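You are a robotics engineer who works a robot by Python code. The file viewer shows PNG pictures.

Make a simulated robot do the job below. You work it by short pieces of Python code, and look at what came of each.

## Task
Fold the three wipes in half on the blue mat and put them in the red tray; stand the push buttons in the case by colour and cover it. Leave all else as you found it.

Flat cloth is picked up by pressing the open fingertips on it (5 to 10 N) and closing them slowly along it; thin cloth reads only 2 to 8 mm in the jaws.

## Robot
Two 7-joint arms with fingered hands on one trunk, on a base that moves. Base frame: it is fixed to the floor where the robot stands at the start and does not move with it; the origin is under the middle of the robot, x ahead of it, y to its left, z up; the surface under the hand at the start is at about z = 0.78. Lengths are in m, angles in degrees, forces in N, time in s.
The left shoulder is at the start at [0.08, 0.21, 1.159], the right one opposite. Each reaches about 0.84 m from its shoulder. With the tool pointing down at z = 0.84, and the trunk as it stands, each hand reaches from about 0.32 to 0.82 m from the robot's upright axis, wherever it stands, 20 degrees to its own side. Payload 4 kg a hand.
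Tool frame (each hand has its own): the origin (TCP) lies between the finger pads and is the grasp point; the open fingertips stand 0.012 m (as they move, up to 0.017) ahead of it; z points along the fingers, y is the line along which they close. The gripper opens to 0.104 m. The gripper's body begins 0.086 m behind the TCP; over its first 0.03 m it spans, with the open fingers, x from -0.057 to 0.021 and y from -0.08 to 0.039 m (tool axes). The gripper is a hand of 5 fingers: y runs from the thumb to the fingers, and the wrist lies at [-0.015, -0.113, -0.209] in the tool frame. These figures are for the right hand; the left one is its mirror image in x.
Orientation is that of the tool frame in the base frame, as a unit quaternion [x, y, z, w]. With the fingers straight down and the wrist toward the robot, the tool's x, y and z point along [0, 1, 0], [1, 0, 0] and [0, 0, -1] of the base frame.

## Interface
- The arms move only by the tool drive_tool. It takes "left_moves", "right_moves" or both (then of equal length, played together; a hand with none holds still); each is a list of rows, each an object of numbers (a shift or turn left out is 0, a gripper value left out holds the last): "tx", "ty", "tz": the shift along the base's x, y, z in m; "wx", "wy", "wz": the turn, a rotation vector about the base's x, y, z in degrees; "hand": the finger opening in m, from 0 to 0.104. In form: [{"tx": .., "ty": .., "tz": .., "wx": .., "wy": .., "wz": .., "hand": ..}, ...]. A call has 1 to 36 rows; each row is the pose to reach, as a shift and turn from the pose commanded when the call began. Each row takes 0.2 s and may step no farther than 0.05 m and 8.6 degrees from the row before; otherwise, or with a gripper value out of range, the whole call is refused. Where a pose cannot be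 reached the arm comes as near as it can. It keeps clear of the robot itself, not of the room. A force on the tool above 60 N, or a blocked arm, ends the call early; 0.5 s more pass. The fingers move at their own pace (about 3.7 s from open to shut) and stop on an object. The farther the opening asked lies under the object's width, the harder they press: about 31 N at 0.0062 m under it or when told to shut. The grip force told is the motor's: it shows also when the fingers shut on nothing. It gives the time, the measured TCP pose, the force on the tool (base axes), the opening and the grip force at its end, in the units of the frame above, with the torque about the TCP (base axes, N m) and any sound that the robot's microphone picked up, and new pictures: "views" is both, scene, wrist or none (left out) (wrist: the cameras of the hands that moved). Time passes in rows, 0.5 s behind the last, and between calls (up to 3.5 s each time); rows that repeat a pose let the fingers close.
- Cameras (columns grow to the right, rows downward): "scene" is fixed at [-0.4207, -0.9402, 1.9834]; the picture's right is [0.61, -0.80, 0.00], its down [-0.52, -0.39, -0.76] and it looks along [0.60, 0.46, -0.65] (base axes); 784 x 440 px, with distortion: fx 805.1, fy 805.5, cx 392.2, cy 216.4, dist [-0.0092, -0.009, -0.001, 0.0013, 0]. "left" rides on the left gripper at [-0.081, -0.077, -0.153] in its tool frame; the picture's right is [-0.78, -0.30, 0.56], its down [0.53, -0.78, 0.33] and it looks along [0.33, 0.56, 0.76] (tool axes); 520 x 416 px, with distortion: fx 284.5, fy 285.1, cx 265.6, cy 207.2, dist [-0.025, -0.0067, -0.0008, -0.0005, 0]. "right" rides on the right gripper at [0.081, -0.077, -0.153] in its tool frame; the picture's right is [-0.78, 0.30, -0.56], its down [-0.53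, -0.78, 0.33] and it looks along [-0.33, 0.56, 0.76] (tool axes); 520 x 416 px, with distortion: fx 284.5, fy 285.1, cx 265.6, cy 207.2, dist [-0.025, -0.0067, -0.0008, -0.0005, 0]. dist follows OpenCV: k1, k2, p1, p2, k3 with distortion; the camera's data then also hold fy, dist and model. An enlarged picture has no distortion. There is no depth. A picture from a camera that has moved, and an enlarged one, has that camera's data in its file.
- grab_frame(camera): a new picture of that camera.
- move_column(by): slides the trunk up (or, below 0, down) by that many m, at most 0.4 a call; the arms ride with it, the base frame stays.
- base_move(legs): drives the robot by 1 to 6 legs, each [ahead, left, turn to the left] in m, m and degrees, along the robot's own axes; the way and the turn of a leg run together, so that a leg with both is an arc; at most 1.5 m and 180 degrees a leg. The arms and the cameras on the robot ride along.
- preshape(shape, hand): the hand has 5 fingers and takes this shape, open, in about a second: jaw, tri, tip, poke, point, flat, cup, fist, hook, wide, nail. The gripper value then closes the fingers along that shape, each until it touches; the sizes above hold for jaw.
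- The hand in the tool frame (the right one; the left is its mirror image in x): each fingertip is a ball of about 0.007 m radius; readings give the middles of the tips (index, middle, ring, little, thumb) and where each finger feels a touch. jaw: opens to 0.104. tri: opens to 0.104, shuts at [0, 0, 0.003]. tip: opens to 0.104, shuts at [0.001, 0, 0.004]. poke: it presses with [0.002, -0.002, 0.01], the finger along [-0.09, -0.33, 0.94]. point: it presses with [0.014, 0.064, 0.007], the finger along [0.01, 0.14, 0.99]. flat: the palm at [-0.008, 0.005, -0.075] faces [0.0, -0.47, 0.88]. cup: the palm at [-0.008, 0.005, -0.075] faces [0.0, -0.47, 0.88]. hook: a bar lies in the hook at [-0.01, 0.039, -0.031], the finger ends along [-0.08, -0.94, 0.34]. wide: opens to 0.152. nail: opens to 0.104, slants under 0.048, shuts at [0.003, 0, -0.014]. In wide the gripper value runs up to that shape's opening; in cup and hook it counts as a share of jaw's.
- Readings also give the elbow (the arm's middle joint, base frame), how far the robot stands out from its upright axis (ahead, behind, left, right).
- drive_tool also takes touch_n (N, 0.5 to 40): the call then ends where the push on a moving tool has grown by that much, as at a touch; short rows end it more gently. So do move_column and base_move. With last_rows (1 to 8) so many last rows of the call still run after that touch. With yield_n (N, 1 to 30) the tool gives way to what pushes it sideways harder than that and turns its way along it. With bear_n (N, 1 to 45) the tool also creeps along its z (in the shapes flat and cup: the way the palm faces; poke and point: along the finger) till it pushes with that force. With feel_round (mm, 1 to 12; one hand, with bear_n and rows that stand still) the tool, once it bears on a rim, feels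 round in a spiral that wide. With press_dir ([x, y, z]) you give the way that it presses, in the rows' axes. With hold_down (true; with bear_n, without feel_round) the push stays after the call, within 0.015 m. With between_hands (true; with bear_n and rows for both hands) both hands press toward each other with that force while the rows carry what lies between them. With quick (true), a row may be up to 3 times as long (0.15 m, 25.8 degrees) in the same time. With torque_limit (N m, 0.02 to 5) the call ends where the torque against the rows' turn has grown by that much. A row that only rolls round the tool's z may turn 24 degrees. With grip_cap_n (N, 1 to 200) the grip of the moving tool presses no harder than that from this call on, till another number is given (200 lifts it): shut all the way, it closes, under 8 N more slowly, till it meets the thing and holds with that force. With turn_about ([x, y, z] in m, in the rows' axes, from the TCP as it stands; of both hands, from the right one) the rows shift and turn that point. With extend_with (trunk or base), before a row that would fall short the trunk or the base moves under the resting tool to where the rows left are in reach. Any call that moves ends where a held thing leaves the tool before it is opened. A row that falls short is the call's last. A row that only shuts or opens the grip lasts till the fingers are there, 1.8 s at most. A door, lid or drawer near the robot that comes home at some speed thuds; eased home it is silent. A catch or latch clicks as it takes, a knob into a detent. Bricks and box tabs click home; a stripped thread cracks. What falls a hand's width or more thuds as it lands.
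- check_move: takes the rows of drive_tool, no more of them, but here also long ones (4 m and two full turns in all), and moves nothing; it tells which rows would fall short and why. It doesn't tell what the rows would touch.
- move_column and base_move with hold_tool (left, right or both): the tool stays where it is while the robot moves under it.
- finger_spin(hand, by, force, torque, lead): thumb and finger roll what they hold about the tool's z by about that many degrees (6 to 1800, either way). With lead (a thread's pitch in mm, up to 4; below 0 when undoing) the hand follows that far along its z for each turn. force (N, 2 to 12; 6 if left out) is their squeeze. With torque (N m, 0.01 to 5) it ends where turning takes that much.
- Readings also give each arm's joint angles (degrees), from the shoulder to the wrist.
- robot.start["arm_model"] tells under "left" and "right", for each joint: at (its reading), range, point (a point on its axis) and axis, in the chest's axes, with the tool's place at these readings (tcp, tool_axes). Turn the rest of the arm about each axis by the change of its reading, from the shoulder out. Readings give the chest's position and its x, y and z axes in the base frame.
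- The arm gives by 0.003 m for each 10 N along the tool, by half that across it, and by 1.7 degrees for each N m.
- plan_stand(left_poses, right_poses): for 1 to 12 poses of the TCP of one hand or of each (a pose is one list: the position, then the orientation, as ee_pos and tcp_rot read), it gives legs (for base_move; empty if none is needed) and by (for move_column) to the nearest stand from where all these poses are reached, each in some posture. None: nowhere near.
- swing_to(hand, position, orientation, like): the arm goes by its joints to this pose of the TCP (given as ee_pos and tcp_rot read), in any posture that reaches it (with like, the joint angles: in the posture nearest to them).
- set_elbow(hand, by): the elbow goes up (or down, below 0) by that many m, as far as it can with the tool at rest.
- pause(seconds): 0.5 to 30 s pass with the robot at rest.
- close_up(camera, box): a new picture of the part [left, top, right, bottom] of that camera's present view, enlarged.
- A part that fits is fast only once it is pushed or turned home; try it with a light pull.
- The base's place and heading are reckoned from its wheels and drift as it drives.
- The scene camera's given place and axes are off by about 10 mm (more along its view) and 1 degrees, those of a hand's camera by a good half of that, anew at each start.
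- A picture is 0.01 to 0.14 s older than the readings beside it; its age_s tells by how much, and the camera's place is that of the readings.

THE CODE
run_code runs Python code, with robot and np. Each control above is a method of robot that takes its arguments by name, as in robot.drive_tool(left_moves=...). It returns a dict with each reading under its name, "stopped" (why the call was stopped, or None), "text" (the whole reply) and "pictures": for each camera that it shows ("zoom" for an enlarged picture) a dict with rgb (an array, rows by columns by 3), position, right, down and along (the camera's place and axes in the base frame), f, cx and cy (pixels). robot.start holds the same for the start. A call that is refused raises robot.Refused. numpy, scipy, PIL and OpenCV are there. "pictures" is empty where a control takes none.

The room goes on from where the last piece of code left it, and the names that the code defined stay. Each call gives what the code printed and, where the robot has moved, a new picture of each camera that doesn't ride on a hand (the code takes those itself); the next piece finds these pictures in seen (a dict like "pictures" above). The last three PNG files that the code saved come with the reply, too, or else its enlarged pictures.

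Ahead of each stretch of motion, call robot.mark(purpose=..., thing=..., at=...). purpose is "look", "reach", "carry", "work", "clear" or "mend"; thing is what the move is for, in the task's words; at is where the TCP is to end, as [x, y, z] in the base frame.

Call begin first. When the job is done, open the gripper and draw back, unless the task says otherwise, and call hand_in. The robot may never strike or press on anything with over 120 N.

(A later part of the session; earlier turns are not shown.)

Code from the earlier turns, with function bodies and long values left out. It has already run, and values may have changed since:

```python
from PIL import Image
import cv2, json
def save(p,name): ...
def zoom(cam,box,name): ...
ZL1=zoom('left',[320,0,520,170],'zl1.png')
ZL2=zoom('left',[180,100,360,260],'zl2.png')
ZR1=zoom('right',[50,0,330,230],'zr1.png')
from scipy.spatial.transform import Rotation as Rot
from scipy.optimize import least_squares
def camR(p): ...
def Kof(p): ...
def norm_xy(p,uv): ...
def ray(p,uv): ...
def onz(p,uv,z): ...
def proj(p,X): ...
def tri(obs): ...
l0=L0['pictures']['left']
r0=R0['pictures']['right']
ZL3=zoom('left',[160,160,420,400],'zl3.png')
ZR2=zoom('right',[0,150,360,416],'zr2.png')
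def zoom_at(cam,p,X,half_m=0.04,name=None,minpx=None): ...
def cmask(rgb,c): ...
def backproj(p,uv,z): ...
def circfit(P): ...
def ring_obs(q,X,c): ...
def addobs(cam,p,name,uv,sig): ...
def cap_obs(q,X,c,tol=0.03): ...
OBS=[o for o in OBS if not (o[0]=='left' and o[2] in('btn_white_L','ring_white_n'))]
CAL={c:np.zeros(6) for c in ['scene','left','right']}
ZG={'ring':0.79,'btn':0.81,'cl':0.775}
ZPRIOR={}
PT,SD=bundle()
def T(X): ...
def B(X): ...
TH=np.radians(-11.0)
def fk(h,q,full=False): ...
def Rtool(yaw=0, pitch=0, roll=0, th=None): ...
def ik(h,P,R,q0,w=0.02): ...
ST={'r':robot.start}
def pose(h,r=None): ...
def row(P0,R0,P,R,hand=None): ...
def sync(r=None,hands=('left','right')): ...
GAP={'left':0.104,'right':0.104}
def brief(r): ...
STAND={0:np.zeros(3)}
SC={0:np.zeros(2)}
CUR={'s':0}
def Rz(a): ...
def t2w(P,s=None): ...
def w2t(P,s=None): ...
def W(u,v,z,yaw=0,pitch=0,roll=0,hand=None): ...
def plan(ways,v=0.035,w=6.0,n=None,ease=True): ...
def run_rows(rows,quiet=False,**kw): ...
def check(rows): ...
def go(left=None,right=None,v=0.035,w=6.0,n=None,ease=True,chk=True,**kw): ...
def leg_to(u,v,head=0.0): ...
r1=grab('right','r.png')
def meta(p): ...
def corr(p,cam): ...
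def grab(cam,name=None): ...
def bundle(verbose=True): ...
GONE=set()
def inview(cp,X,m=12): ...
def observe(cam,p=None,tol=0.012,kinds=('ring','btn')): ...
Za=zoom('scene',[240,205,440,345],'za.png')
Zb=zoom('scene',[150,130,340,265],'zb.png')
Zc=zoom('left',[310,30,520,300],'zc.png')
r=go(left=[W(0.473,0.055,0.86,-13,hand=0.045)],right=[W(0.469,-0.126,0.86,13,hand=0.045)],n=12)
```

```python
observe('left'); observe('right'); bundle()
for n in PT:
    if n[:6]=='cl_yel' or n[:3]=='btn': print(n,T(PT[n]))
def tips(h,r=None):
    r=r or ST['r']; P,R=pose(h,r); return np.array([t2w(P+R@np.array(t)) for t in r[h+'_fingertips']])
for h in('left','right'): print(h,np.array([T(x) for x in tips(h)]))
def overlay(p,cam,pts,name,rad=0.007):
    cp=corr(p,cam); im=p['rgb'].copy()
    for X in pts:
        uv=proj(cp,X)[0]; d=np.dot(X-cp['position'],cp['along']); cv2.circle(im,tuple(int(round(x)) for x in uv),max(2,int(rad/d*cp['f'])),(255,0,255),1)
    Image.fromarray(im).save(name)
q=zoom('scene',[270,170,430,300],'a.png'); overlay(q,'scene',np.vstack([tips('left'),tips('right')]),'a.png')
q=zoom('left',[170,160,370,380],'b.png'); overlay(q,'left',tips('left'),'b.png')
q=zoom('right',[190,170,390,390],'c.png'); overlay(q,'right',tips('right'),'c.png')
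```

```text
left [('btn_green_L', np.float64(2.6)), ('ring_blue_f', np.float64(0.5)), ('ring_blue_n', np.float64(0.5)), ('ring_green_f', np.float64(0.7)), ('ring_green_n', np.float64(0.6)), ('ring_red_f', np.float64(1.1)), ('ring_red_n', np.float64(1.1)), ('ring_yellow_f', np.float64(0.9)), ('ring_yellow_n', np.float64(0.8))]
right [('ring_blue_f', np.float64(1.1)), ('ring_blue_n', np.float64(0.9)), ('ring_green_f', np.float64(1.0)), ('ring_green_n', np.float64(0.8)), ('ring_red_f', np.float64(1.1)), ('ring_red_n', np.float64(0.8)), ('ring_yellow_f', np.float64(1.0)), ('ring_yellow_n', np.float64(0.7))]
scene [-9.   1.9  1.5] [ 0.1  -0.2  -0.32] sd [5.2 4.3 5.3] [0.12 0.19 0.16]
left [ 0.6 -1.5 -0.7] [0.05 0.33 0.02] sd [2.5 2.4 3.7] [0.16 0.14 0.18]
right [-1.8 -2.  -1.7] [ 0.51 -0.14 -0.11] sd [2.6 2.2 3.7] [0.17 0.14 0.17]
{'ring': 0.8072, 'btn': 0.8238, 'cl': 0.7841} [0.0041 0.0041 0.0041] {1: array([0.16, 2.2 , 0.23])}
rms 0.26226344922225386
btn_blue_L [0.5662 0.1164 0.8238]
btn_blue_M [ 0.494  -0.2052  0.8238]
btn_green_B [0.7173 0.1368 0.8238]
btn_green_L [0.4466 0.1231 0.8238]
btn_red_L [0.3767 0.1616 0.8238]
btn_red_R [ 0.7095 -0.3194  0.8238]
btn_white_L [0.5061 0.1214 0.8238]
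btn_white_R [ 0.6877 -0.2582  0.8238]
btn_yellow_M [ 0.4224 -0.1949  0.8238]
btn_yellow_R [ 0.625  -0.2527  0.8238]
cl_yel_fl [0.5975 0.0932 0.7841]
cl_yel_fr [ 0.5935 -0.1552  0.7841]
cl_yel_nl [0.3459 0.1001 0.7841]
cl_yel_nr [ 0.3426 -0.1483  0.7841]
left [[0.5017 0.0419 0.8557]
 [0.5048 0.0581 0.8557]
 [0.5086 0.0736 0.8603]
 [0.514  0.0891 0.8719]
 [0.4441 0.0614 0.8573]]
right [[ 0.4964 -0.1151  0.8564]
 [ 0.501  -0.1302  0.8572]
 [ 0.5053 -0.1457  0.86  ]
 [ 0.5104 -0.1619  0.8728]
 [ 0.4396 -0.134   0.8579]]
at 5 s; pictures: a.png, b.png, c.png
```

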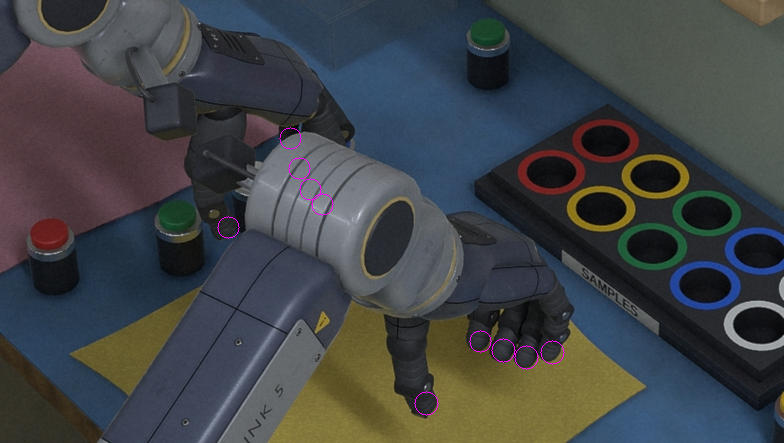

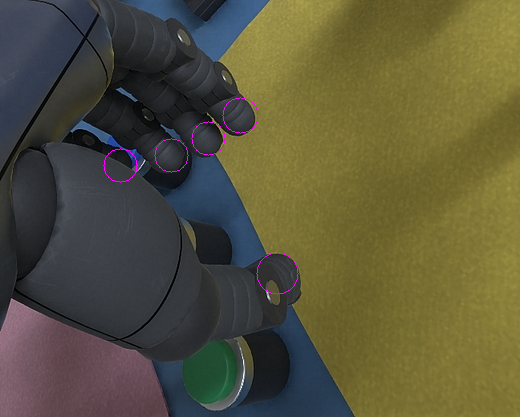

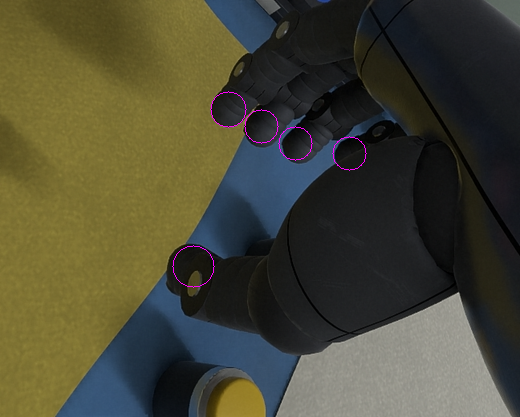

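```python
r=go(left=[W(0.4712,0.050,0.835,-13),W(0.4712,0.050,0.802,-13)],right=[W(0.4685,-0.126,0.835,13),W(0.4685,-0.126,0.802,13)],n=5)
still=lambda n,**k:[dict(tx=0.0,**k) for _ in range(n)]
r=run_rows({'left':still(6),'right':still(6)},bear_n=7)
print(r['text'])
l2=grab('left','l.png'); r2=grab('right','r.png')
```

```text
t=6.9 stopped=None
 left T[0.4705 0.0505 0.8018] F[ 2.2 -0.6  0.6] gap 0.0446 grip 0.0 q[-71  51  65  73 -43 -60  -4]
 right T[ 0.4679 -0.1268  0.8019] F[-0.6  0.3 -0.2] gap 0.0443 grip 0.0 q[ 59  36 -64  92  35 -69  -3]
t=8.2 stopped=None
 left T[0.4703 0.05   0.7922] F[0.6 1.  9.5] gap 0.0454 grip 0.1 q[-70  50  65  71 -43 -58  -3]
 right T[ 0.4682 -0.1256  0.793 ] F[-1.8 -0.2  8.1] gap 0.0446 grip 0.0 q[ 59  35 -64  91  34 -68  -4]
t: 8.2
left_ee_pos: [0.4703, -0.0449, 0.7922]
left_tcp_rot: [0.84, 0.543, 0.002, 0.001]
left_force: [0.6, 1.0, 9.5]
left_mean force: [2.08, 0.2, 1.96]
left_torque: [0.19, 0.37, -0.06]
left_finger_gap: 0.0454
left_grasp_force: 0.1
left_shape: jaw
left_fingertips: [[-0.0058, 0.0306, 0.0045], [0.0107, 0.03, 0.0046], [0.0267, 0.0301, 0.0001], [0.0431, 0.0319, -0.0114], [-0.0002, -0.0305, 0.0039]]
left_joint angles: [-70.5, 49.8, 65.4, 71.4, -42.6, -58.3, -3.1]
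left_elbow: [0.09, 0.112, 0.958]
right_ee_pos: [0.434, -0.2167, 0.793]
right_tcp_rot: [0.697, 0.718, 0.002, 0.002]
right_force: [-1.8, -0.2, 8.1]
right_mean force: [-1.11, -0.44, 2.46]
right_torque: [-0.04, -0.02, 0.02]
right_finger_gap: 0.0446
right_grasp_force: 0.0
right_shape: jaw
right_fingertips: [[0.0052, 0.029, 0.0041], [-0.0105, 0.0301, 0.0033], [-0.0266, 0.0308, 0.0005], [-0.0435, 0.0323, -0.0123], [-0.0005, -0.0306, 0.0022]]
right_joint angles: [59.0, 35.1, -63.9, 90.6, 34.4, -67.9, -3.5]
right_elbow: [0.034, -0.237, 0.908]
left joints allow a turn about the tool's z of: [110.0, -80.0]
right joints allow a turn about the tool's z of: [110.0, -160.0]
trunk travel left (down, up): [-0.534, 0.306]
robot x, y, heading: [-0.0441, 0.1446, -11.1]
stands out: [0.61, 0.27, 0.3, 0.43]
chest position: [-0.0428, 0.145, 1.1582]
chest axes: [[0.9813, -0.1924, -0.0004], [0.1924, 0.9813, 0.0007], [0.0003, -0.0008, 1.0]]
at 8 s; pictures: scene, l.png, r.png
```

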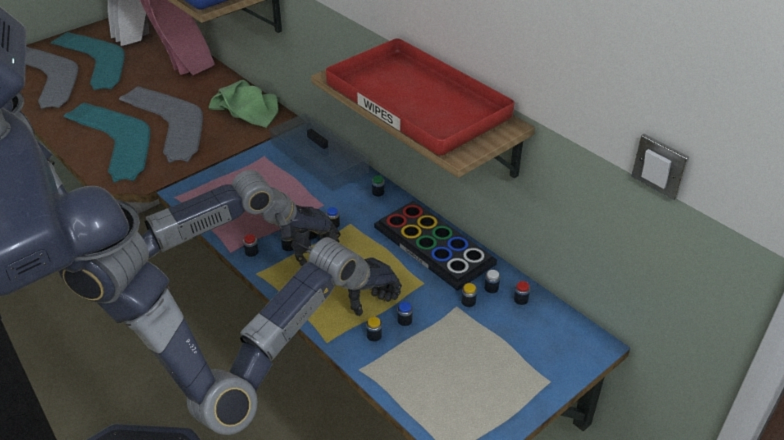

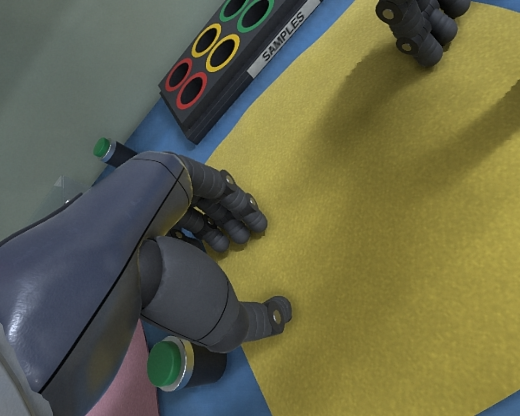

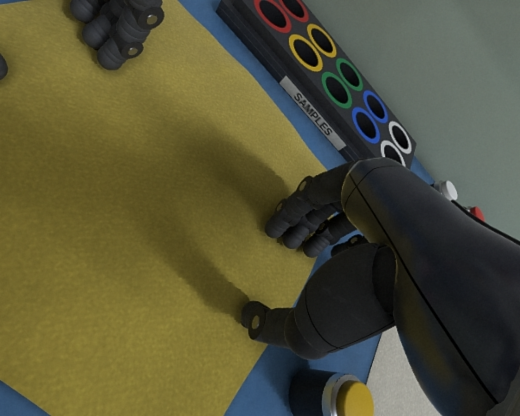

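```python
ZPRIOR['cl']=(0.7815,0.0008)
robot.mark(purpose='work',thing='yellow wipe: fold in half',at=[float(x) for x in W(0.471,0.053,0.792)[0]])
def pinch_rows(g0,dL,dR,n=10,extra=2,g1=0.0):
    out={}
    for h,d in(('left',dL),('right',dR)):
        if d is None: continue
        d=Rz(-STAND[CUR['s']][2])@B([d[0],d[1],0])
        out[h]=[dict(tx=float(d[0]*min(1,(i+1)/n)),ty=float(d[1]*min(1,(i+1)/n)),hand=float(max(g1,g0+(g1-g0)*(i+1)/n))) for i in range(n+extra)]
    return out
r=run_rows(pinch_rows(0.045,(0,0.003),(0,-0.003)),bear_n=7)
print(r['text'])
l2=grab('left','l.png'); r2=grab('right','r.png'); q=zoom('scene',[250,200,440,345],'a.png')
```

```text
t=9.3 stopped=stopped in row 2 (left hand): the held thing left the tool; the commanded pose is now the measured one
 left T[0.471  0.0507 0.7925] F[0.  1.7 4.4] gap 0.0338 grip 0.1 q[-71  50  65  72 -42 -58  -3]
 right T[ 0.4683 -0.1256  0.793 ] F[-2.5 -1.1 -0.3] gap 0.0338 grip 0.0 q[ 59  35 -64  91  34 -68  -4]
t: 9.3
left_ee_pos: [0.4711, -0.0444, 0.7925]
left_tcp_rot: [0.84, 0.543, 0.003, 0.002]
left_force: [0.0, 1.7, 4.4]
left_torque: [-0.11, 0.29, -0.18]
left_finger_gap: 0.0338
left_grasp_force: 0.1
left_shape: jaw
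left_fingertips: [[-0.0059, 0.025, 0.0035], [0.0113, 0.024, 0.004], [0.0273, 0.0248, 0.0001], [0.0418, 0.0273, -0.0123], [0.0002, -0.0245, 0.0032]]
left_joint angles: [-70.6, 49.7, 65.4, 71.9, -42.2, -58.3, -3.3]
left_elbow: [0.09, 0.113, 0.957]
right_ee_pos: [0.4341, -0.2168, 0.793]
right_tcp_rot: [0.696, 0.718, 0.003, 0.002]
right_force: [-2.5, -1.1, -0.3]
right_torque: [0.11, -0.4, 0.04]
right_finger_gap: 0.0338
right_grasp_force: 0.0
right_shape: jaw
right_fingertips: [[0.0061, 0.0256, 0.0035], [-0.0117, 0.0251, 0.0041], [-0.0274, 0.0251, 0.0005], [-0.0436, 0.0265, -0.0114], [-0.0005, -0.0241, 0.0031]]
right_joint angles: [59.1, 34.9, -63.8, 90.8, 34.4, -67.9, -3.5]
right_elbow: [0.034, -0.236, 0.907]
left joints allow a turn about the tool's z of: [110.0, -80.0]
right joints allow a turn about the tool's z of: [110.0, -160.0]
trunk travel left (down, up): [-0.533, 0.307]
robot x, y, heading: [-0.0442, 0.1447, -11.1]
stands out: [0.6, 0.27, 0.3, 0.43]
chest position: [-0.0422, 0.1443, 1.1579]
chest axes: [[0.9813, -0.1926, -0.0011], [0.1926, 0.9813, 0.0012], [0.0009, -0.0014, 1.0]]
stopped in row 2 (left hand): the held thing left the tool; the commanded pose is now the measured one
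at 9 s; pictures: scene, l.png, r.png, a.png
```

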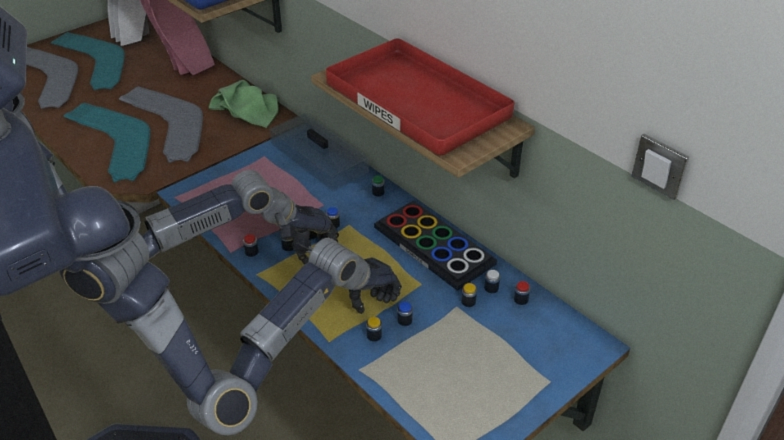

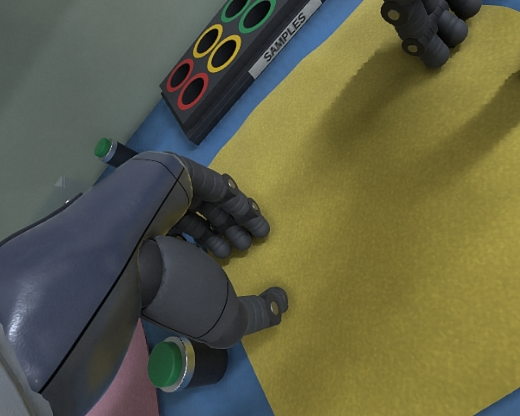

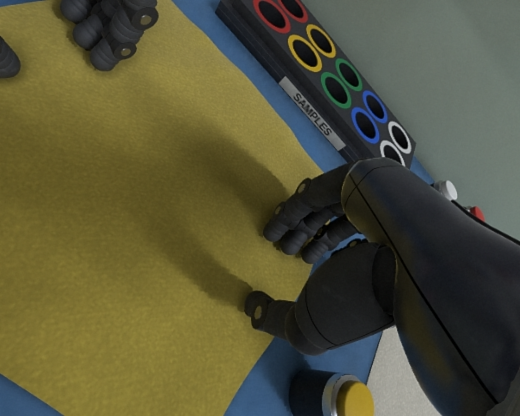

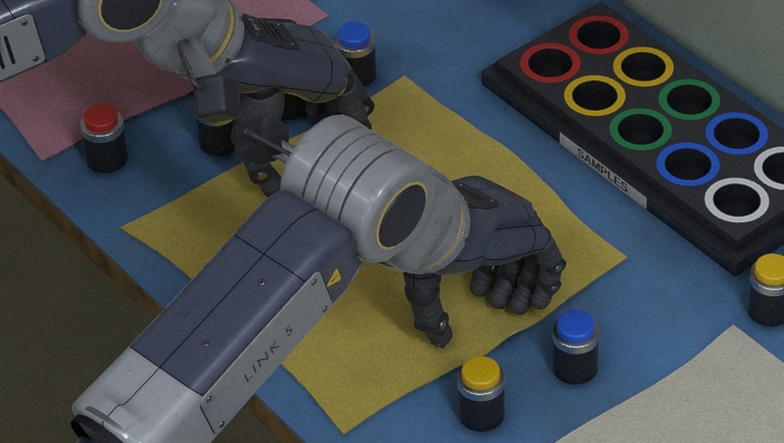

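```python
def sc(p,uvs,z=0.7815,cam='scene'):
    cp=corr(p,cam); return np.array([T(onz(cp,uv,z)) for uv in uvs])
bundle(False)
print(sc(q,[(405,75),(627,258),(121,227),(344,434)]))
for n in PT:
    if n[:6]=='cl_yel': print(n,T(PT[n]))
print(ZG)
```

```text
[[ 0.5943  0.0933  0.7815]
 [ 0.5885 -0.1539  0.7815]
 [ 0.3463  0.0987  0.7815]
 [ 0.3474 -0.1498  0.7815]]
cl_yel_fl [0.5983 0.0935 0.7816]
cl_yel_fr [ 0.5943 -0.1551  0.7816]
cl_yel_nl [0.3464 0.1004 0.7816]
cl_yel_nr [ 0.3431 -0.1482  0.7816]
{'ring': 0.8047359543820669, 'btn': 0.8214195535753376, 'cl': 0.7815921451878569}
at 9 s; pictures: none, as the robot has not moved
```

```python
rows=still(2)+[dict(tx=0.0,hand=float(max(0,0.034-0.0043*(i+1)))) for i in range(10)]
r=run_rows({'left':rows,'right':rows},bear_n=7)
print(r['text'])
l2=grab('left','l.png'); r2=grab('right','r.png'); q=zoom('scene',[250,200,440,345],'a.png')
```

```text
t=11.0 stopped=stopped in row 3 (left hand): the held thing left the tool; the commanded pose is now the measured one
 left T[0.4718 0.0502 0.7921] F[-2.7  2.5  7.4] gap 0.0270 grip 0.1 q[-70  50  65  72 -42 -58  -3]
 right T[ 0.4697 -0.1252  0.7932] F[-2.  -0.6 -1.2] gap 0.0367 grip 0.1 q[ 59  35 -64  90  35 -68  -3]
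t: 11.0
left_ee_pos: [0.4719, -0.0452, 0.7921]
left_tcp_rot: [0.84, 0.543, 0.003, 0.002]
left_force: [-2.7, 2.5, 7.4]
left_mean force: [0.89, 1.26, 4.24]
left_torque: [-0.07, 0.04, -0.03]
left_finger_gap: 0.027
left_grasp_force: 0.1
left_shape: jaw
left_fingertips: [[-0.0055, 0.0214, 0.0044], [0.0115, 0.0218, 0.0043], [0.0274, 0.022, -0.0004], [0.0431, 0.0238, -0.012], [0.0, -0.0205, 0.003]]
left_joint angles: [-70.4, 49.7, 65.3, 71.5, -42.3, -58.1, -3.0]
left_elbow: [0.091, 0.113, 0.958]
right_ee_pos: [0.4357, -0.2168, 0.7932]
right_tcp_rot: [0.697, 0.718, 0.002, 0.0]
right_force: [-2.0, -0.6, -1.2]
right_mean force: [-2.13, -0.67, 6.68]
right_torque: [0.12, -0.46, -0.07]
right_finger_gap: 0.0367
right_grasp_force: 0.1
right_shape: jaw
right_fingertips: [[0.0059, 0.0242, 0.0037], [-0.0117, 0.0251, 0.0041], [-0.0274, 0.0251, 0.0005], [-0.0435, 0.0284, -0.012], [0.0003, -0.0271, 0.0025]]
right_joint angles: [58.6, 35.2, -63.5, 90.3, 34.6, -68.0, -3.4]
right_elbow: [0.036, -0.237, 0.908]
left joints allow a turn about the tool's z of: [110.0, -80.0]
right joints allow a turn about the tool's z of: [110.0, -160.0]
trunk travel left (down, up): [-0.533, 0.307]
robot x, y, heading: [-0.0441, 0.1446, -11.1]
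stands out: [0.6, 0.27, 0.3, 0.43]
chest position: [-0.0422, 0.1446, 1.1579]
chest axes: [[0.9813, -0.1924, -0.001], [0.1924, 0.9813, 0.001], [0.0008, -0.0012, 1.0]]
stopped in row 3 (left hand): the held thing left the tool; the commanded pose is now the measured one
at 11 s; pictures: scene, l.png, r.png, a.png
```

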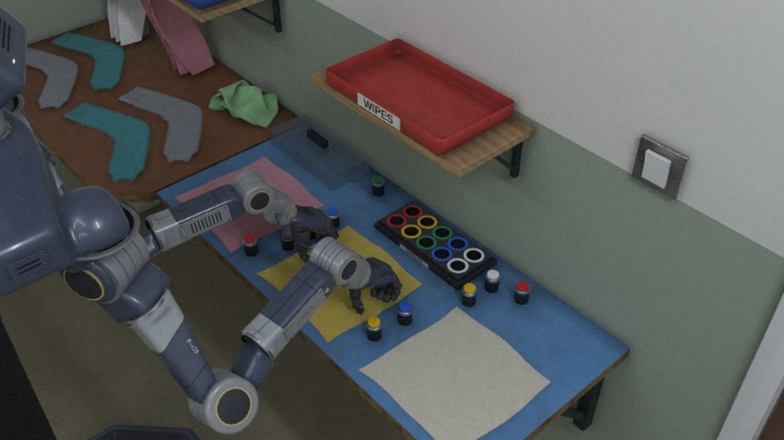

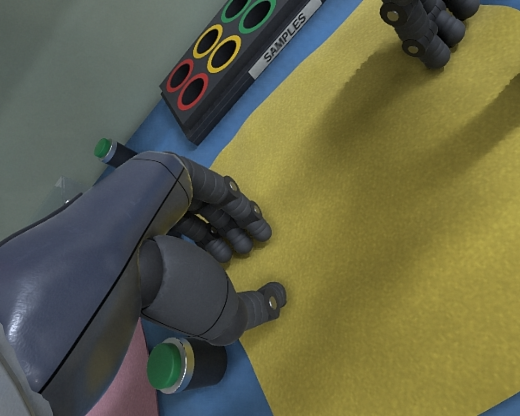

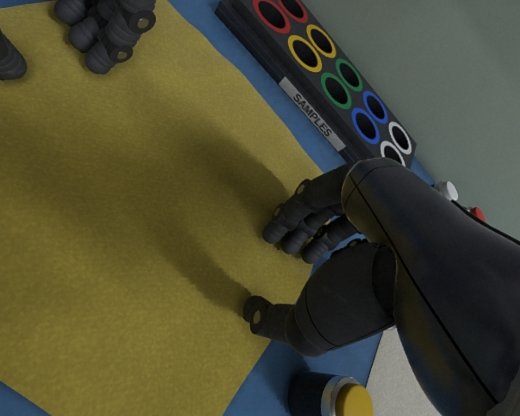

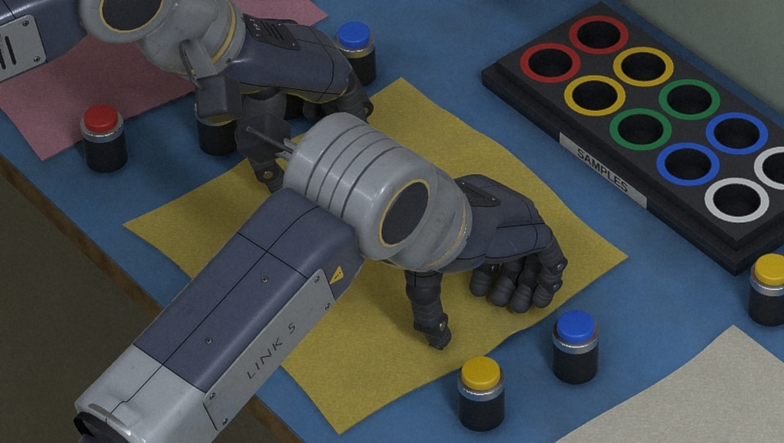

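```python
rows=still(1)+still(4,hand=0.0)
r=run_rows({'left':rows,'right':rows},bear_n=7)
print(r['text'])
l2=grab('left','l.png'); r2=grab('right','r.png'); q=zoom('scene',[250,200,440,345],'a.png')
```

```text
t=13.6 stopped=stopped in row 2 (left hand): the held thing left the tool; the commanded pose is now the measured one
 left T[0.4725 0.0505 0.7918] F[-0.2  2.   6.1] gap 0.0000 grip 0.1 q[-70  50  65  71 -42 -58  -3]
 right T[ 0.4695 -0.1253  0.7932] F[-3.2 -0.9 -1.7] gap 0.0360 grip 0.0 q[ 58  35 -63  90  35 -68  -4]
t: 13.6
left_ee_pos: [0.4726, -0.045, 0.7918]
left_tcp_rot: [0.84, 0.543, 0.002, 0.002]
left_force: [-0.2, 2.0, 6.1]
left_mean force: [0.61, 0.42, 6.83]
left_torque: [-0.08, 0.18, -0.09]
left_finger_gap: 0.0
left_grasp_force: 0.1
left_shape: jaw
left_fingertips: [[-0.0059, 0.0096, 0.0024], [0.0104, -0.002, 0.003], [0.0276, 0.0001, 0.0015], [0.0429, 0.0025, -0.012], [-0.0011, 0.0002, 0.0019]]
left_joint angles: [-70.2, 49.8, 65.2, 71.3, -42.4, -58.2, -3.0]
left_elbow: [0.091, 0.113, 0.958]
right_ee_pos: [0.4354, -0.2169, 0.7932]
right_tcp_rot: [0.697, 0.718, 0.002, -0.001]
right_force: [-3.2, -0.9, -1.7]
right_mean force: [-3.61, 0.36, 6.36]
right_torque: [0.18, -0.4, -0.04]
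right_finger_gap: 0.036
right_grasp_force: 0.0
right_shape: jaw
right_fingertips: [[0.0058, 0.025, 0.0049], [-0.0117, 0.0251, 0.0041], [-0.0274, 0.0251, 0.0005], [-0.0435, 0.0284, -0.012], [-0.0003, -0.0258, 0.003]]
right_joint angles: [58.5, 35.2, -63.3, 90.3, 34.6, -68.2, -3.5]
right_elbow: [0.036, -0.237, 0.908]
left joints allow a turn about the tool's z of: [110.0, -80.0]
right joints allow a turn about the tool's z of: [110.0, -150.0]
trunk travel left (down, up): [-0.533, 0.307]
robot x, y, heading: [-0.0441, 0.1447, -11.1]
stands out: [0.6, 0.27, 0.3, 0.43]
chest position: [-0.0422, 0.1446, 1.1578]
chest axes: [[0.9813, -0.1924, -0.0011], [0.1924, 0.9813, 0.001], [0.0009, -0.0012, 1.0]]
stopped in row 2 (left hand): the held thing left the tool; the commanded pose is now the measured one
at 14 s; pictures: scene, l.png, r.png, a.png
```

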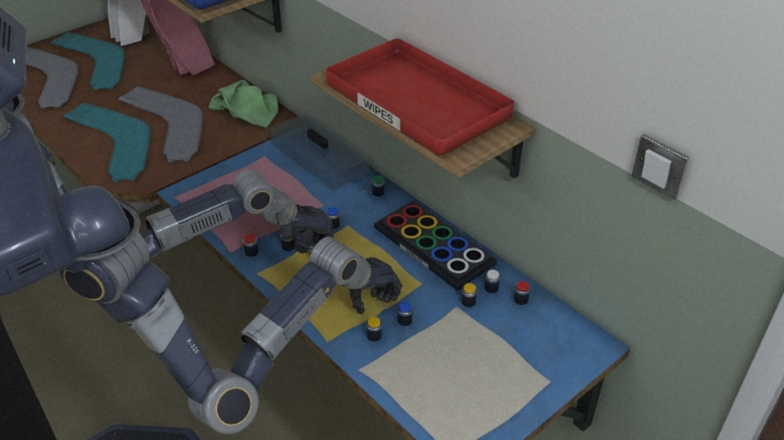

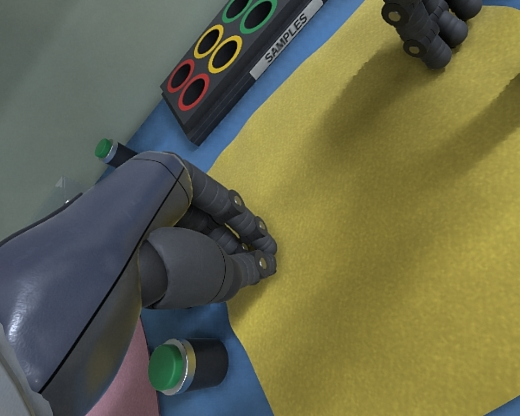

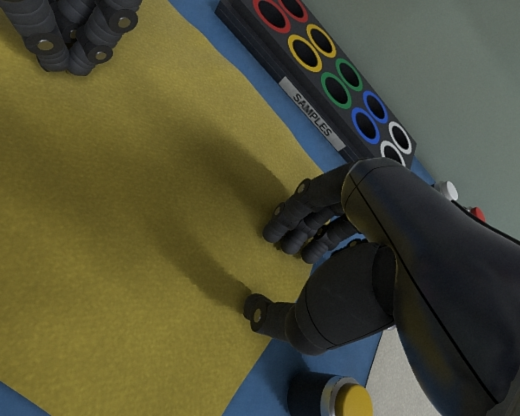

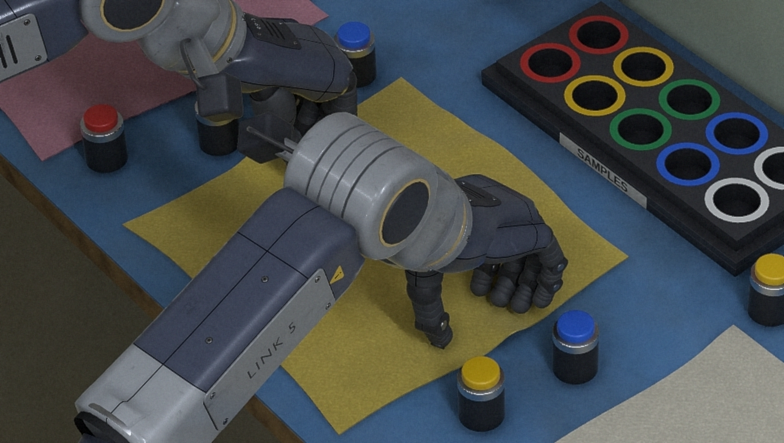

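```python
a=zoom('right',[0,0,170,136],'a.png'); b=zoom('left',[150,170,390,400],'b.png'); c=zoom('scene',[330,260,430,335],'c.png')
print(sc(q,[(401,78),(627,258),(123,224),(338,434)]))
print([k for k in r.keys()])
```

```text
[[ 0.5899  0.0926  0.7815]
 [ 0.5885 -0.1539  0.7815]
 [ 0.349   0.1002  0.7815]
 [ 0.3445 -0.1473  0.7815]]
['stopped', 'text', 't', 'left_ee_pos', 'left_tcp_rot', 'left_force', 'left_mean force', 'left_torque', 'left_finger_gap', 'left_grasp_force', 'left_shape', 'left_fingertips', 'left_joint angles', 'left_elbow', 'right_ee_pos', 'right_tcp_rot', 'right_force', 'right_mean force', 'right_torque', 'right_finger_gap', 'right_grasp_force', 'right_shape', 'right_fingertips', 'right_joint angles', 'right_elbow', "left joints allow a turn about the tool's z of", "right joints allow a turn about the tool's z of", 'trunk travel left (down, up)', 'robot x, y, heading', 'stands out', 'chest position', 'chest axes', 'stopped in row 2 (left hand)', 'pictures']
at 14 s; pictures: a.png, b.png, c.png
```

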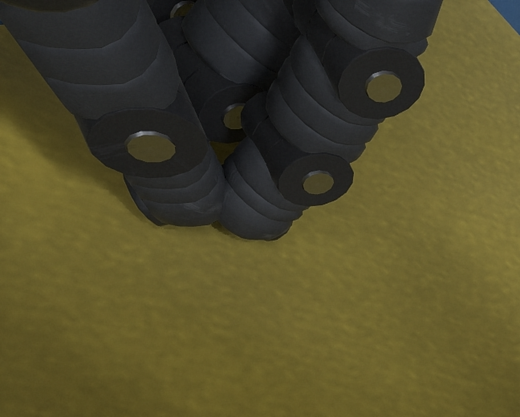

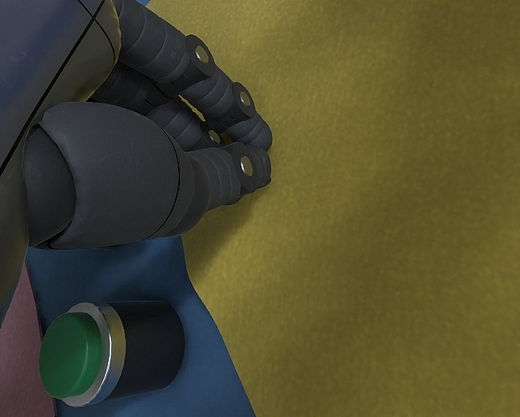

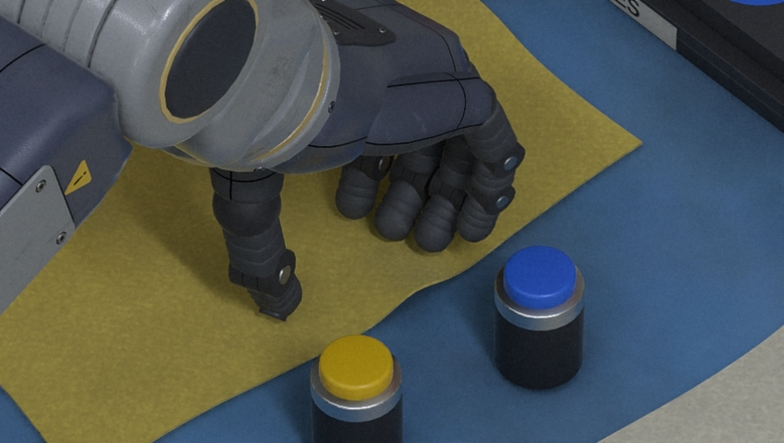

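```python
robot.mark(purpose='mend',thing='yellow wipe: pinch again',at=[float(x) for x in W(0.467,-0.122,0.792)[0]])
GAP['right']=0.036; GAP['left']=0.0
r=go(left=[W(0.472,0.050,0.805,-13,hand=0.004),W(0.470,0.050,0.815,-13,hand=0.065)],right=[W(0.4695,-0.125,0.802,13,hand=0.038),W(0.467,-0.122,0.800,13,hand=0.065)],n=8)
r=run_rows({'right':still(6)},bear_n=9)
print(r['text'])
l2=grab('left','l.png'); r2=grab('right','r.png'); q=zoom('scene',[250,200,440,345],'a.png')
```

```text
t=15.9 stopped=None
 left T[0.4704 0.0495 0.8128] F[1.1 0.9 0.2] gap 0.0540 grip 0.1 q[-71  51  64  74 -43 -62  -4]
 right T[ 0.4674 -0.1223  0.7995] F[-1.5 -1.9 -2.1] gap 0.0644 grip 0.1 q[ 59  35 -63  92  34 -69  -3]
t=17.7 stopped=None
 left T[0.4696 0.0498 0.8138] F[1.  0.4 0.2] gap 0.0662 grip 0.0 q[-71  51  64  74 -43 -62  -4]
 right T[ 0.4682 -0.1224  0.7928] F[-2.3  1.8  9.8] gap 0.0666 grip 8.7 q[ 58  35 -63  91  34 -68  -3]
t: 17.7
left_ee_pos: [0.4696, -0.0451, 0.8138]
left_tcp_rot: [0.84, 0.543, 0.002, 0.001]
left_force: [1.0, 0.4, 0.2]
left_mean force: [1.01, 0.69, 0.2]
left_torque: [-0.12, 0.16, -0.09]
left_finger_gap: 0.0662
left_grasp_force: 0.0
left_shape: jaw
left_fingertips: [[-0.0059, 0.0393, 0.0039], [0.0106, 0.0397, 0.0037], [0.0269, 0.0396, 0.0006], [0.042, 0.0416, -0.0118], [-0.0001, -0.0409, 0.0033]]
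left_joint angles: [-70.7, 51.3, 64.1, 73.7, -43.1, -61.5, -3.7]
left_elbow: [0.09, 0.108, 0.963]
right_ee_pos: [0.4347, -0.2138, 0.7928]
right_tcp_rot: [0.696, 0.718, -0.001, 0.002]
right_force: [-2.3, 1.8, 9.8]
right_mean force: [-1.61, 0.39, 6.7]
right_torque: [0.02, -0.21, 0.14]
right_finger_gap: 0.0666
right_grasp_force: 8.7
right_shape: jaw
right_fingertips: [[0.0062, 0.039, 0.004], [-0.0109, 0.0392, 0.0039], [-0.0273, 0.0387, -0.0006], [-0.042, 0.0408, -0.0113], [0.0003, -0.0414, 0.0036]]
right_joint angles: [58.3, 34.6, -63.3, 90.8, 33.7, -68.3, -3.4]
right_elbow: [0.036, -0.234, 0.906]
right joints allow a turn about the tool's z of: [110.0, -160.0]
trunk travel left (down, up): [-0.533, 0.307]
robot x, y, heading: [-0.0441, 0.1446, -11.1]
stands out: [0.61, 0.27, 0.3, 0.42]
chest position: [-0.0423, 0.145, 1.1579]
chest axes: [[0.9813, -0.1924, -0.0008], [0.1924, 0.9813, 0.0006], [0.0007, -0.0008, 1.0]]
at 18 s; pictures: scene, l.png, r.png, a.png
```

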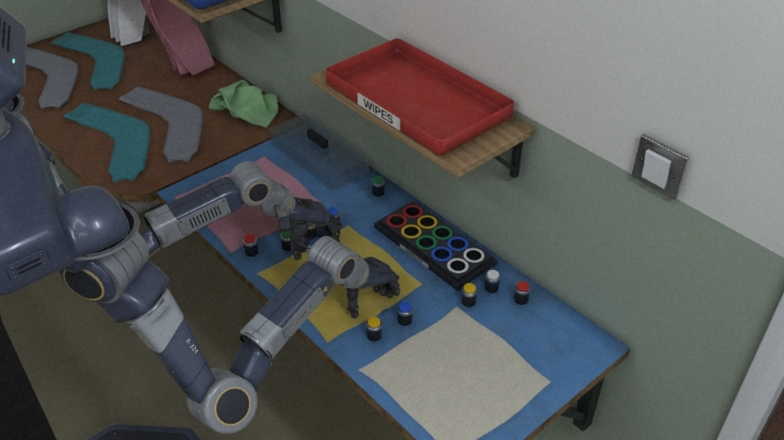

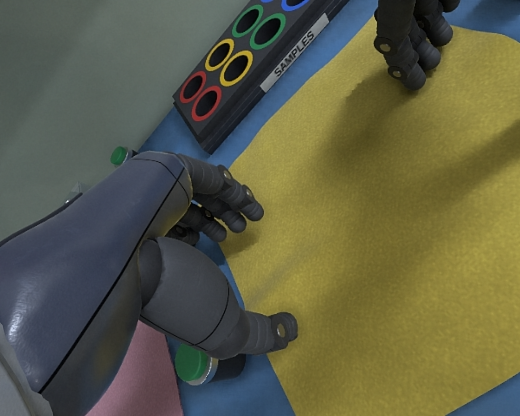

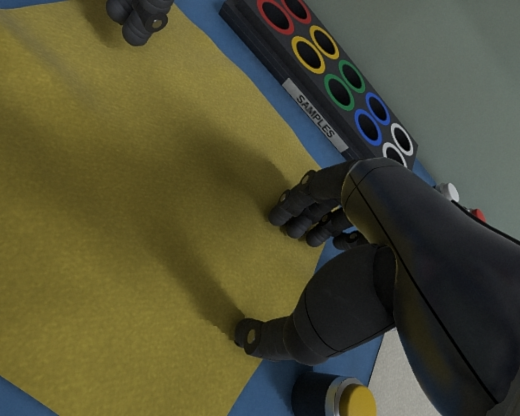

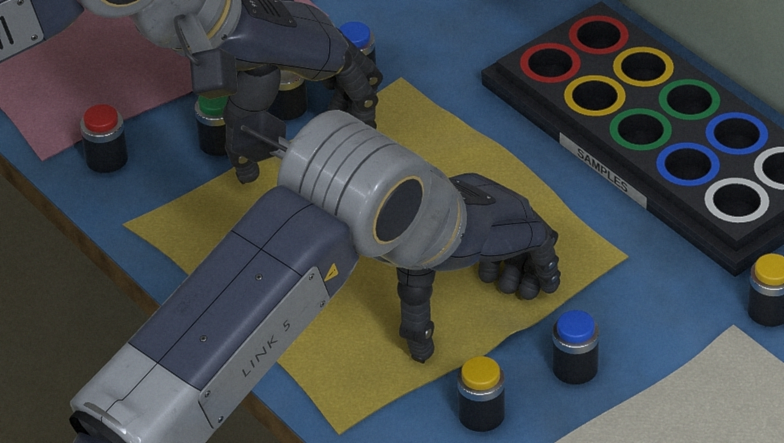

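```python
r=run_rows({'right':still(6,hand=0.0)},bear_n=9)
print(r['text'])
l2=grab('left','l.png'); r2=grab('right','r.png'); q=zoom('scene',[250,200,440,345],'a.png')
```

```text
t=19.4 stopped=None
 left T[0.4696 0.0505 0.8138] F[1.  0.2 0.6] gap 0.0662 grip 0.0 q[-71  51  64  74 -43 -62  -4]
 right T[ 0.4694 -0.1199  0.7924] F[ 2.   3.7 11.8] gap 0.0119 grip 31.4 q[ 59  34 -63  91  34 -67  -4]
t: 19.4
left_ee_pos: [0.4697, -0.0445, 0.8138]
left_tcp_rot: [0.84, 0.543, 0.002, 0.001]
left_force: [1.0, 0.2, 0.6]
left_mean force: [0.9, 0.18, 0.4]
left_torque: [0.01, 0.21, -0.16]
left_finger_gap: 0.0662
left_grasp_force: 0.0
left_shape: jaw
left_fingertips: [[-0.0059, 0.0393, 0.0039], [0.0106, 0.0397, 0.0037], [0.0269, 0.0396, 0.0006], [0.042, 0.0416, -0.0118], [-0.0001, -0.0409, 0.0033]]
left_joint angles: [-70.8, 51.3, 64.1, 73.8, -43.1, -61.5, -3.7]
left_elbow: [0.09, 0.108, 0.963]
right_ee_pos: [0.4364, -0.2116, 0.7924]
right_tcp_rot: [0.695, 0.719, 0.008, 0.007]
right_force: [2.0, 3.7, 11.8]
right_mean force: [2.12, 0.38, 7.78]
right_torque: [0.02, -0.58, -0.04]
right_finger_gap: 0.0119
right_grasp_force: 31.4
right_shape: jaw
right_fingertips: [[0.0046, 0.0144, 0.0044], [-0.0113, 0.0124, 0.0034], [-0.0271, 0.0081, 0.001], [-0.0427, 0.0102, -0.0122], [0.0031, 0.0045, -0.0059]]
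right_joint angles: [58.7, 33.8, -63.4, 91.1, 33.6, -67.2, -3.8]
right_elbow: [0.033, -0.231, 0.904]
right joints allow a turn about the tool's z of: [110.0, -160.0]
trunk travel left (down, up): [-0.533, 0.307]
robot x, y, heading: [-0.0441, 0.1447, -11.1]
stands out: [0.61, 0.27, 0.3, 0.42]
chest position: [-0.042, 0.1455, 1.158]
chest axes: [[0.9813, -0.1923, -0.0011], [0.1923, 0.9813, 0.0001], [0.001, -0.0003, 1.0]]
at 20 s; pictures: scene, l.png, r.png, a.png
```

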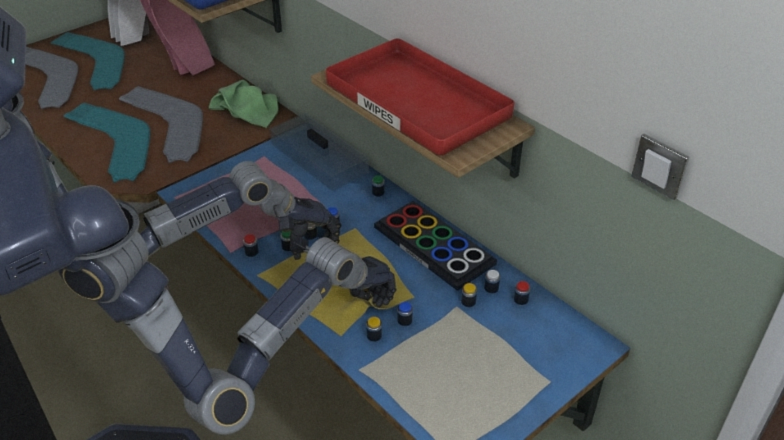

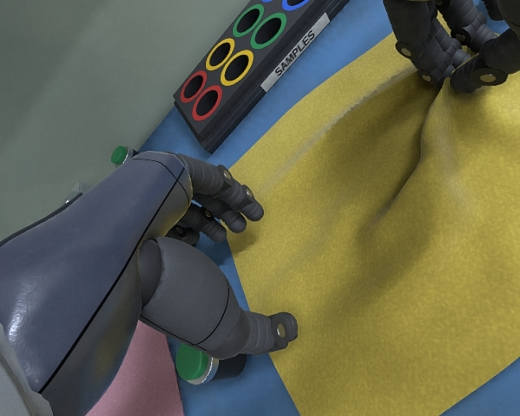

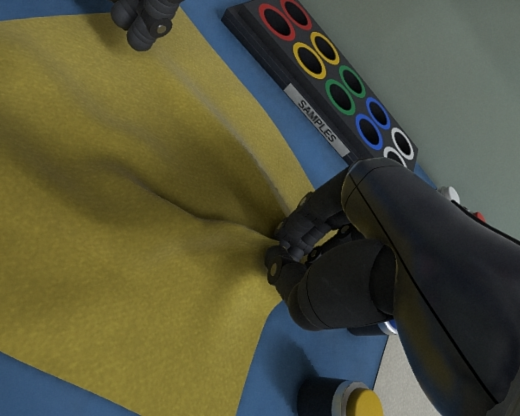

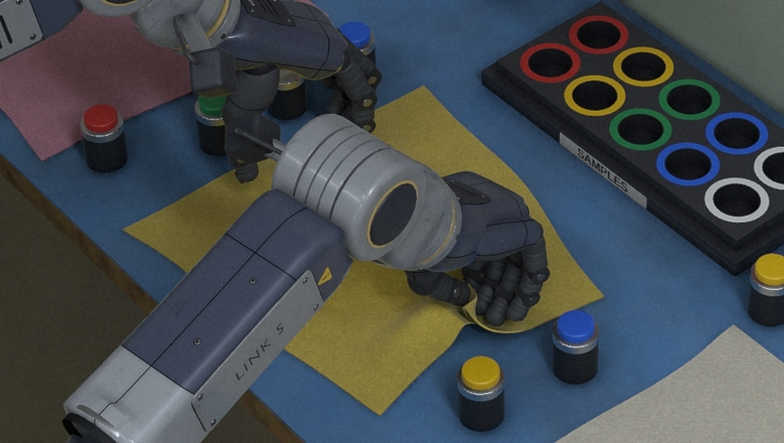

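```python
print(sc(q,[(424,85),(604,297),(123,229),(381,415)]))
def tcontour(p,cam,color,z=0.7815):
    return None
def topview(p,cam,name,u0=0.25,u1=0.80,v0=-0.30,v1=0.25,z=0.7815,res=0.001,pts=None,ret=False):
    cp=corr(p,cam); us=np.arange(u1,u0,-res); vs=np.arange(v1,v0,-res)
    U,V=np.meshgrid(us,vs,indexing='ij'); c,s=np.cos(TH),np.sin(TH)
    X=np.stack([c*U-s*V,s*U+c*V,np.full_like(U,z)],-1).reshape(-1,3)
    d=X-cp['position']; ok=(d@cp['along'])/np.linalg.norm(d,axis=1)>0.55
    uv=proj(cp,X).astype(np.float32); uv[~ok]=-1; uv=uv.reshape(*U.shape,2)
    im=cv2.remap(p['rgb'],uv[...,0],uv[...,1],cv2.INTER_LINEAR)
    im=np.clip((im/255.)**0.75*255,0,255).astype(np.uint8); ov=im.copy()
    for u in np.arange(np.ceil(u0/0.05)*0.05,u1,0.05):
        y=int(round((u1-u)/res)); cv2.line(ov,(0,y),(im.shape[1],y),(255,255,255),1)
    for v in np.arange(np.ceil(v0/0.05)*0.05,v1,0.05):
        x=int(round((v1-v)/res)); cv2.line(ov,(x,0),(x,im.shape[0]),(255,255,255),1)
    im=cv2.addWeighted(ov,0.25,im,0.75,0)
    for u in np.arange(np.ceil(u0/0.05)*0.05,u1,0.05): cv2.putText(im,'%.2f'%u,(1,int(round((u1-u)/res))-2),0,0.35,(255,255,255),1)
    for v in np.arange(np.ceil(v0/0.05)*0.05,v1,0.05): cv2.putText(im,'%.2f'%v,(int(round((v1-v)/res))+1,im.shape[0]-3),0,0.35,(255,255,255),1)
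    for X in (pts if pts is not None else []): cv2.circle(im,(int(round((v1-X[1])/res)),int(round((u1-X[0])/res))),4,(255,0,255),1)
    if ret: return im
    Image.fromarray(im).save(name)
def tops(lst,name,**k): Image.fromarray(np.hstack([topview(p,c,None,ret=True,**k) for p,c in lst])).save(name)
tops([(l2,'left'),(r2,'right'),(q,'scene')],'t.png',u0=0.3,u1=0.68,v0=-0.23,v1=0.17,pts=[T(x) for x in np.vstack([tips('left'),tips('right')])])
b=zoom('left',[340,0,520,144],'b.png'); c=zoom('scene',[340,265,430,330],'c.png')
```

```text
[[ 0.5978  0.0753  0.7815]
 [ 0.552  -0.1705  0.7815]
 [ 0.3462  0.0961  0.7815]
 [ 0.3749 -0.1529  0.7815]]
at 20 s; pictures: t.png, b.png, c.png
```

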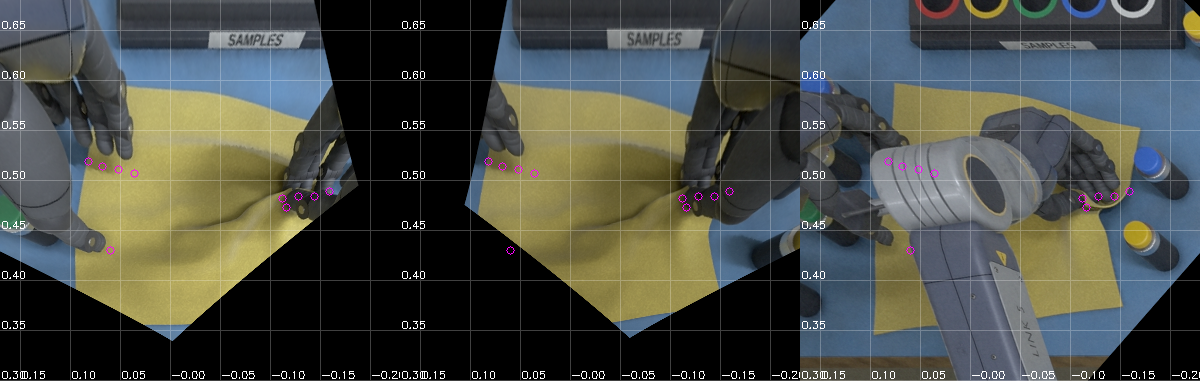

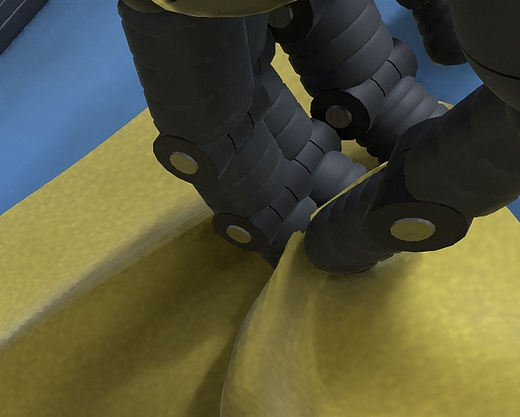

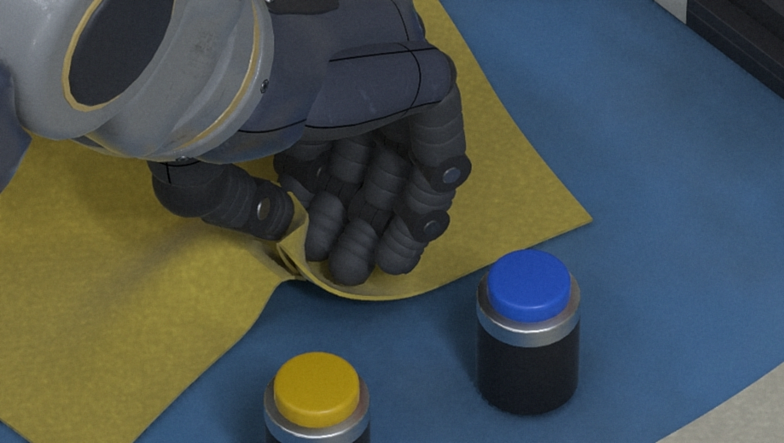

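```python
robot.mark(purpose='work',thing='yellow wipe: pinch the middle line',at=[float(x) for x in W(0.470,0.05,0.792)[0]])
r=go(left=[W(0.470,0.050,0.798,-14)],n=2)
r=run_rows({'left':still(5)},bear_n=9)
r=run_rows({'left':still(3,hand=0.0)},bear_n=9)
print(r['left_fingertips'],r['left_mean force'])
l2=grab('left','l.png'); r2=grab('right','r.png'); q=zoom('scene',[250,200,440,345],'a.png')
```

```text
t=20.7 stopped=None
 left T[0.4687 0.049  0.7966] F[ 0.6 -0.1 -0.3] gap 0.0662 grip 0.1 q[-70  50  64  72 -42 -60  -4]
 right T[ 0.4693 -0.1237  0.7929] F[-2.  -0.7 12.4] gap 0.0072 grip 30.8 q[ 59  34 -63  91  33 -67  -4]
t=22.0 stopped=None
 left T[0.47   0.049  0.7919] F[0.2 1.2 9.4] gap 0.0659 grip 0.0 q[-70  49  64  71 -42 -58  -3]
 right T[ 0.4687 -0.1245  0.7936] F[-1.8 -3.4 15.3] gap 0.0043 grip 31.2 q[ 59  34 -63  91  33 -67  -4]
t=24.6 stopped=None
 left T[0.4697 0.0483 0.7915] F[-1.3 -1.7 11.1] gap 0.0148 grip 31.1 q[-70  49  64  71 -41 -58  -3]
 right T[ 0.4687 -0.1246  0.7936] F[-1.5 -2.8 15.3] gap 0.0040 grip 30.8 q[ 59  34 -63  91  33 -67  -4]
[[-0.004, 0.0136, 0.0029], [0.0111, 0.0093, 0.0006], [0.027, 0.0112, 0.001], [0.0433, 0.0125, -0.0115], [-0.0021, 0.0027, -0.0051]] [0.77, 0.33, 8.0]
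at 26 s; pictures: scene, l.png, r.png, a.png
```

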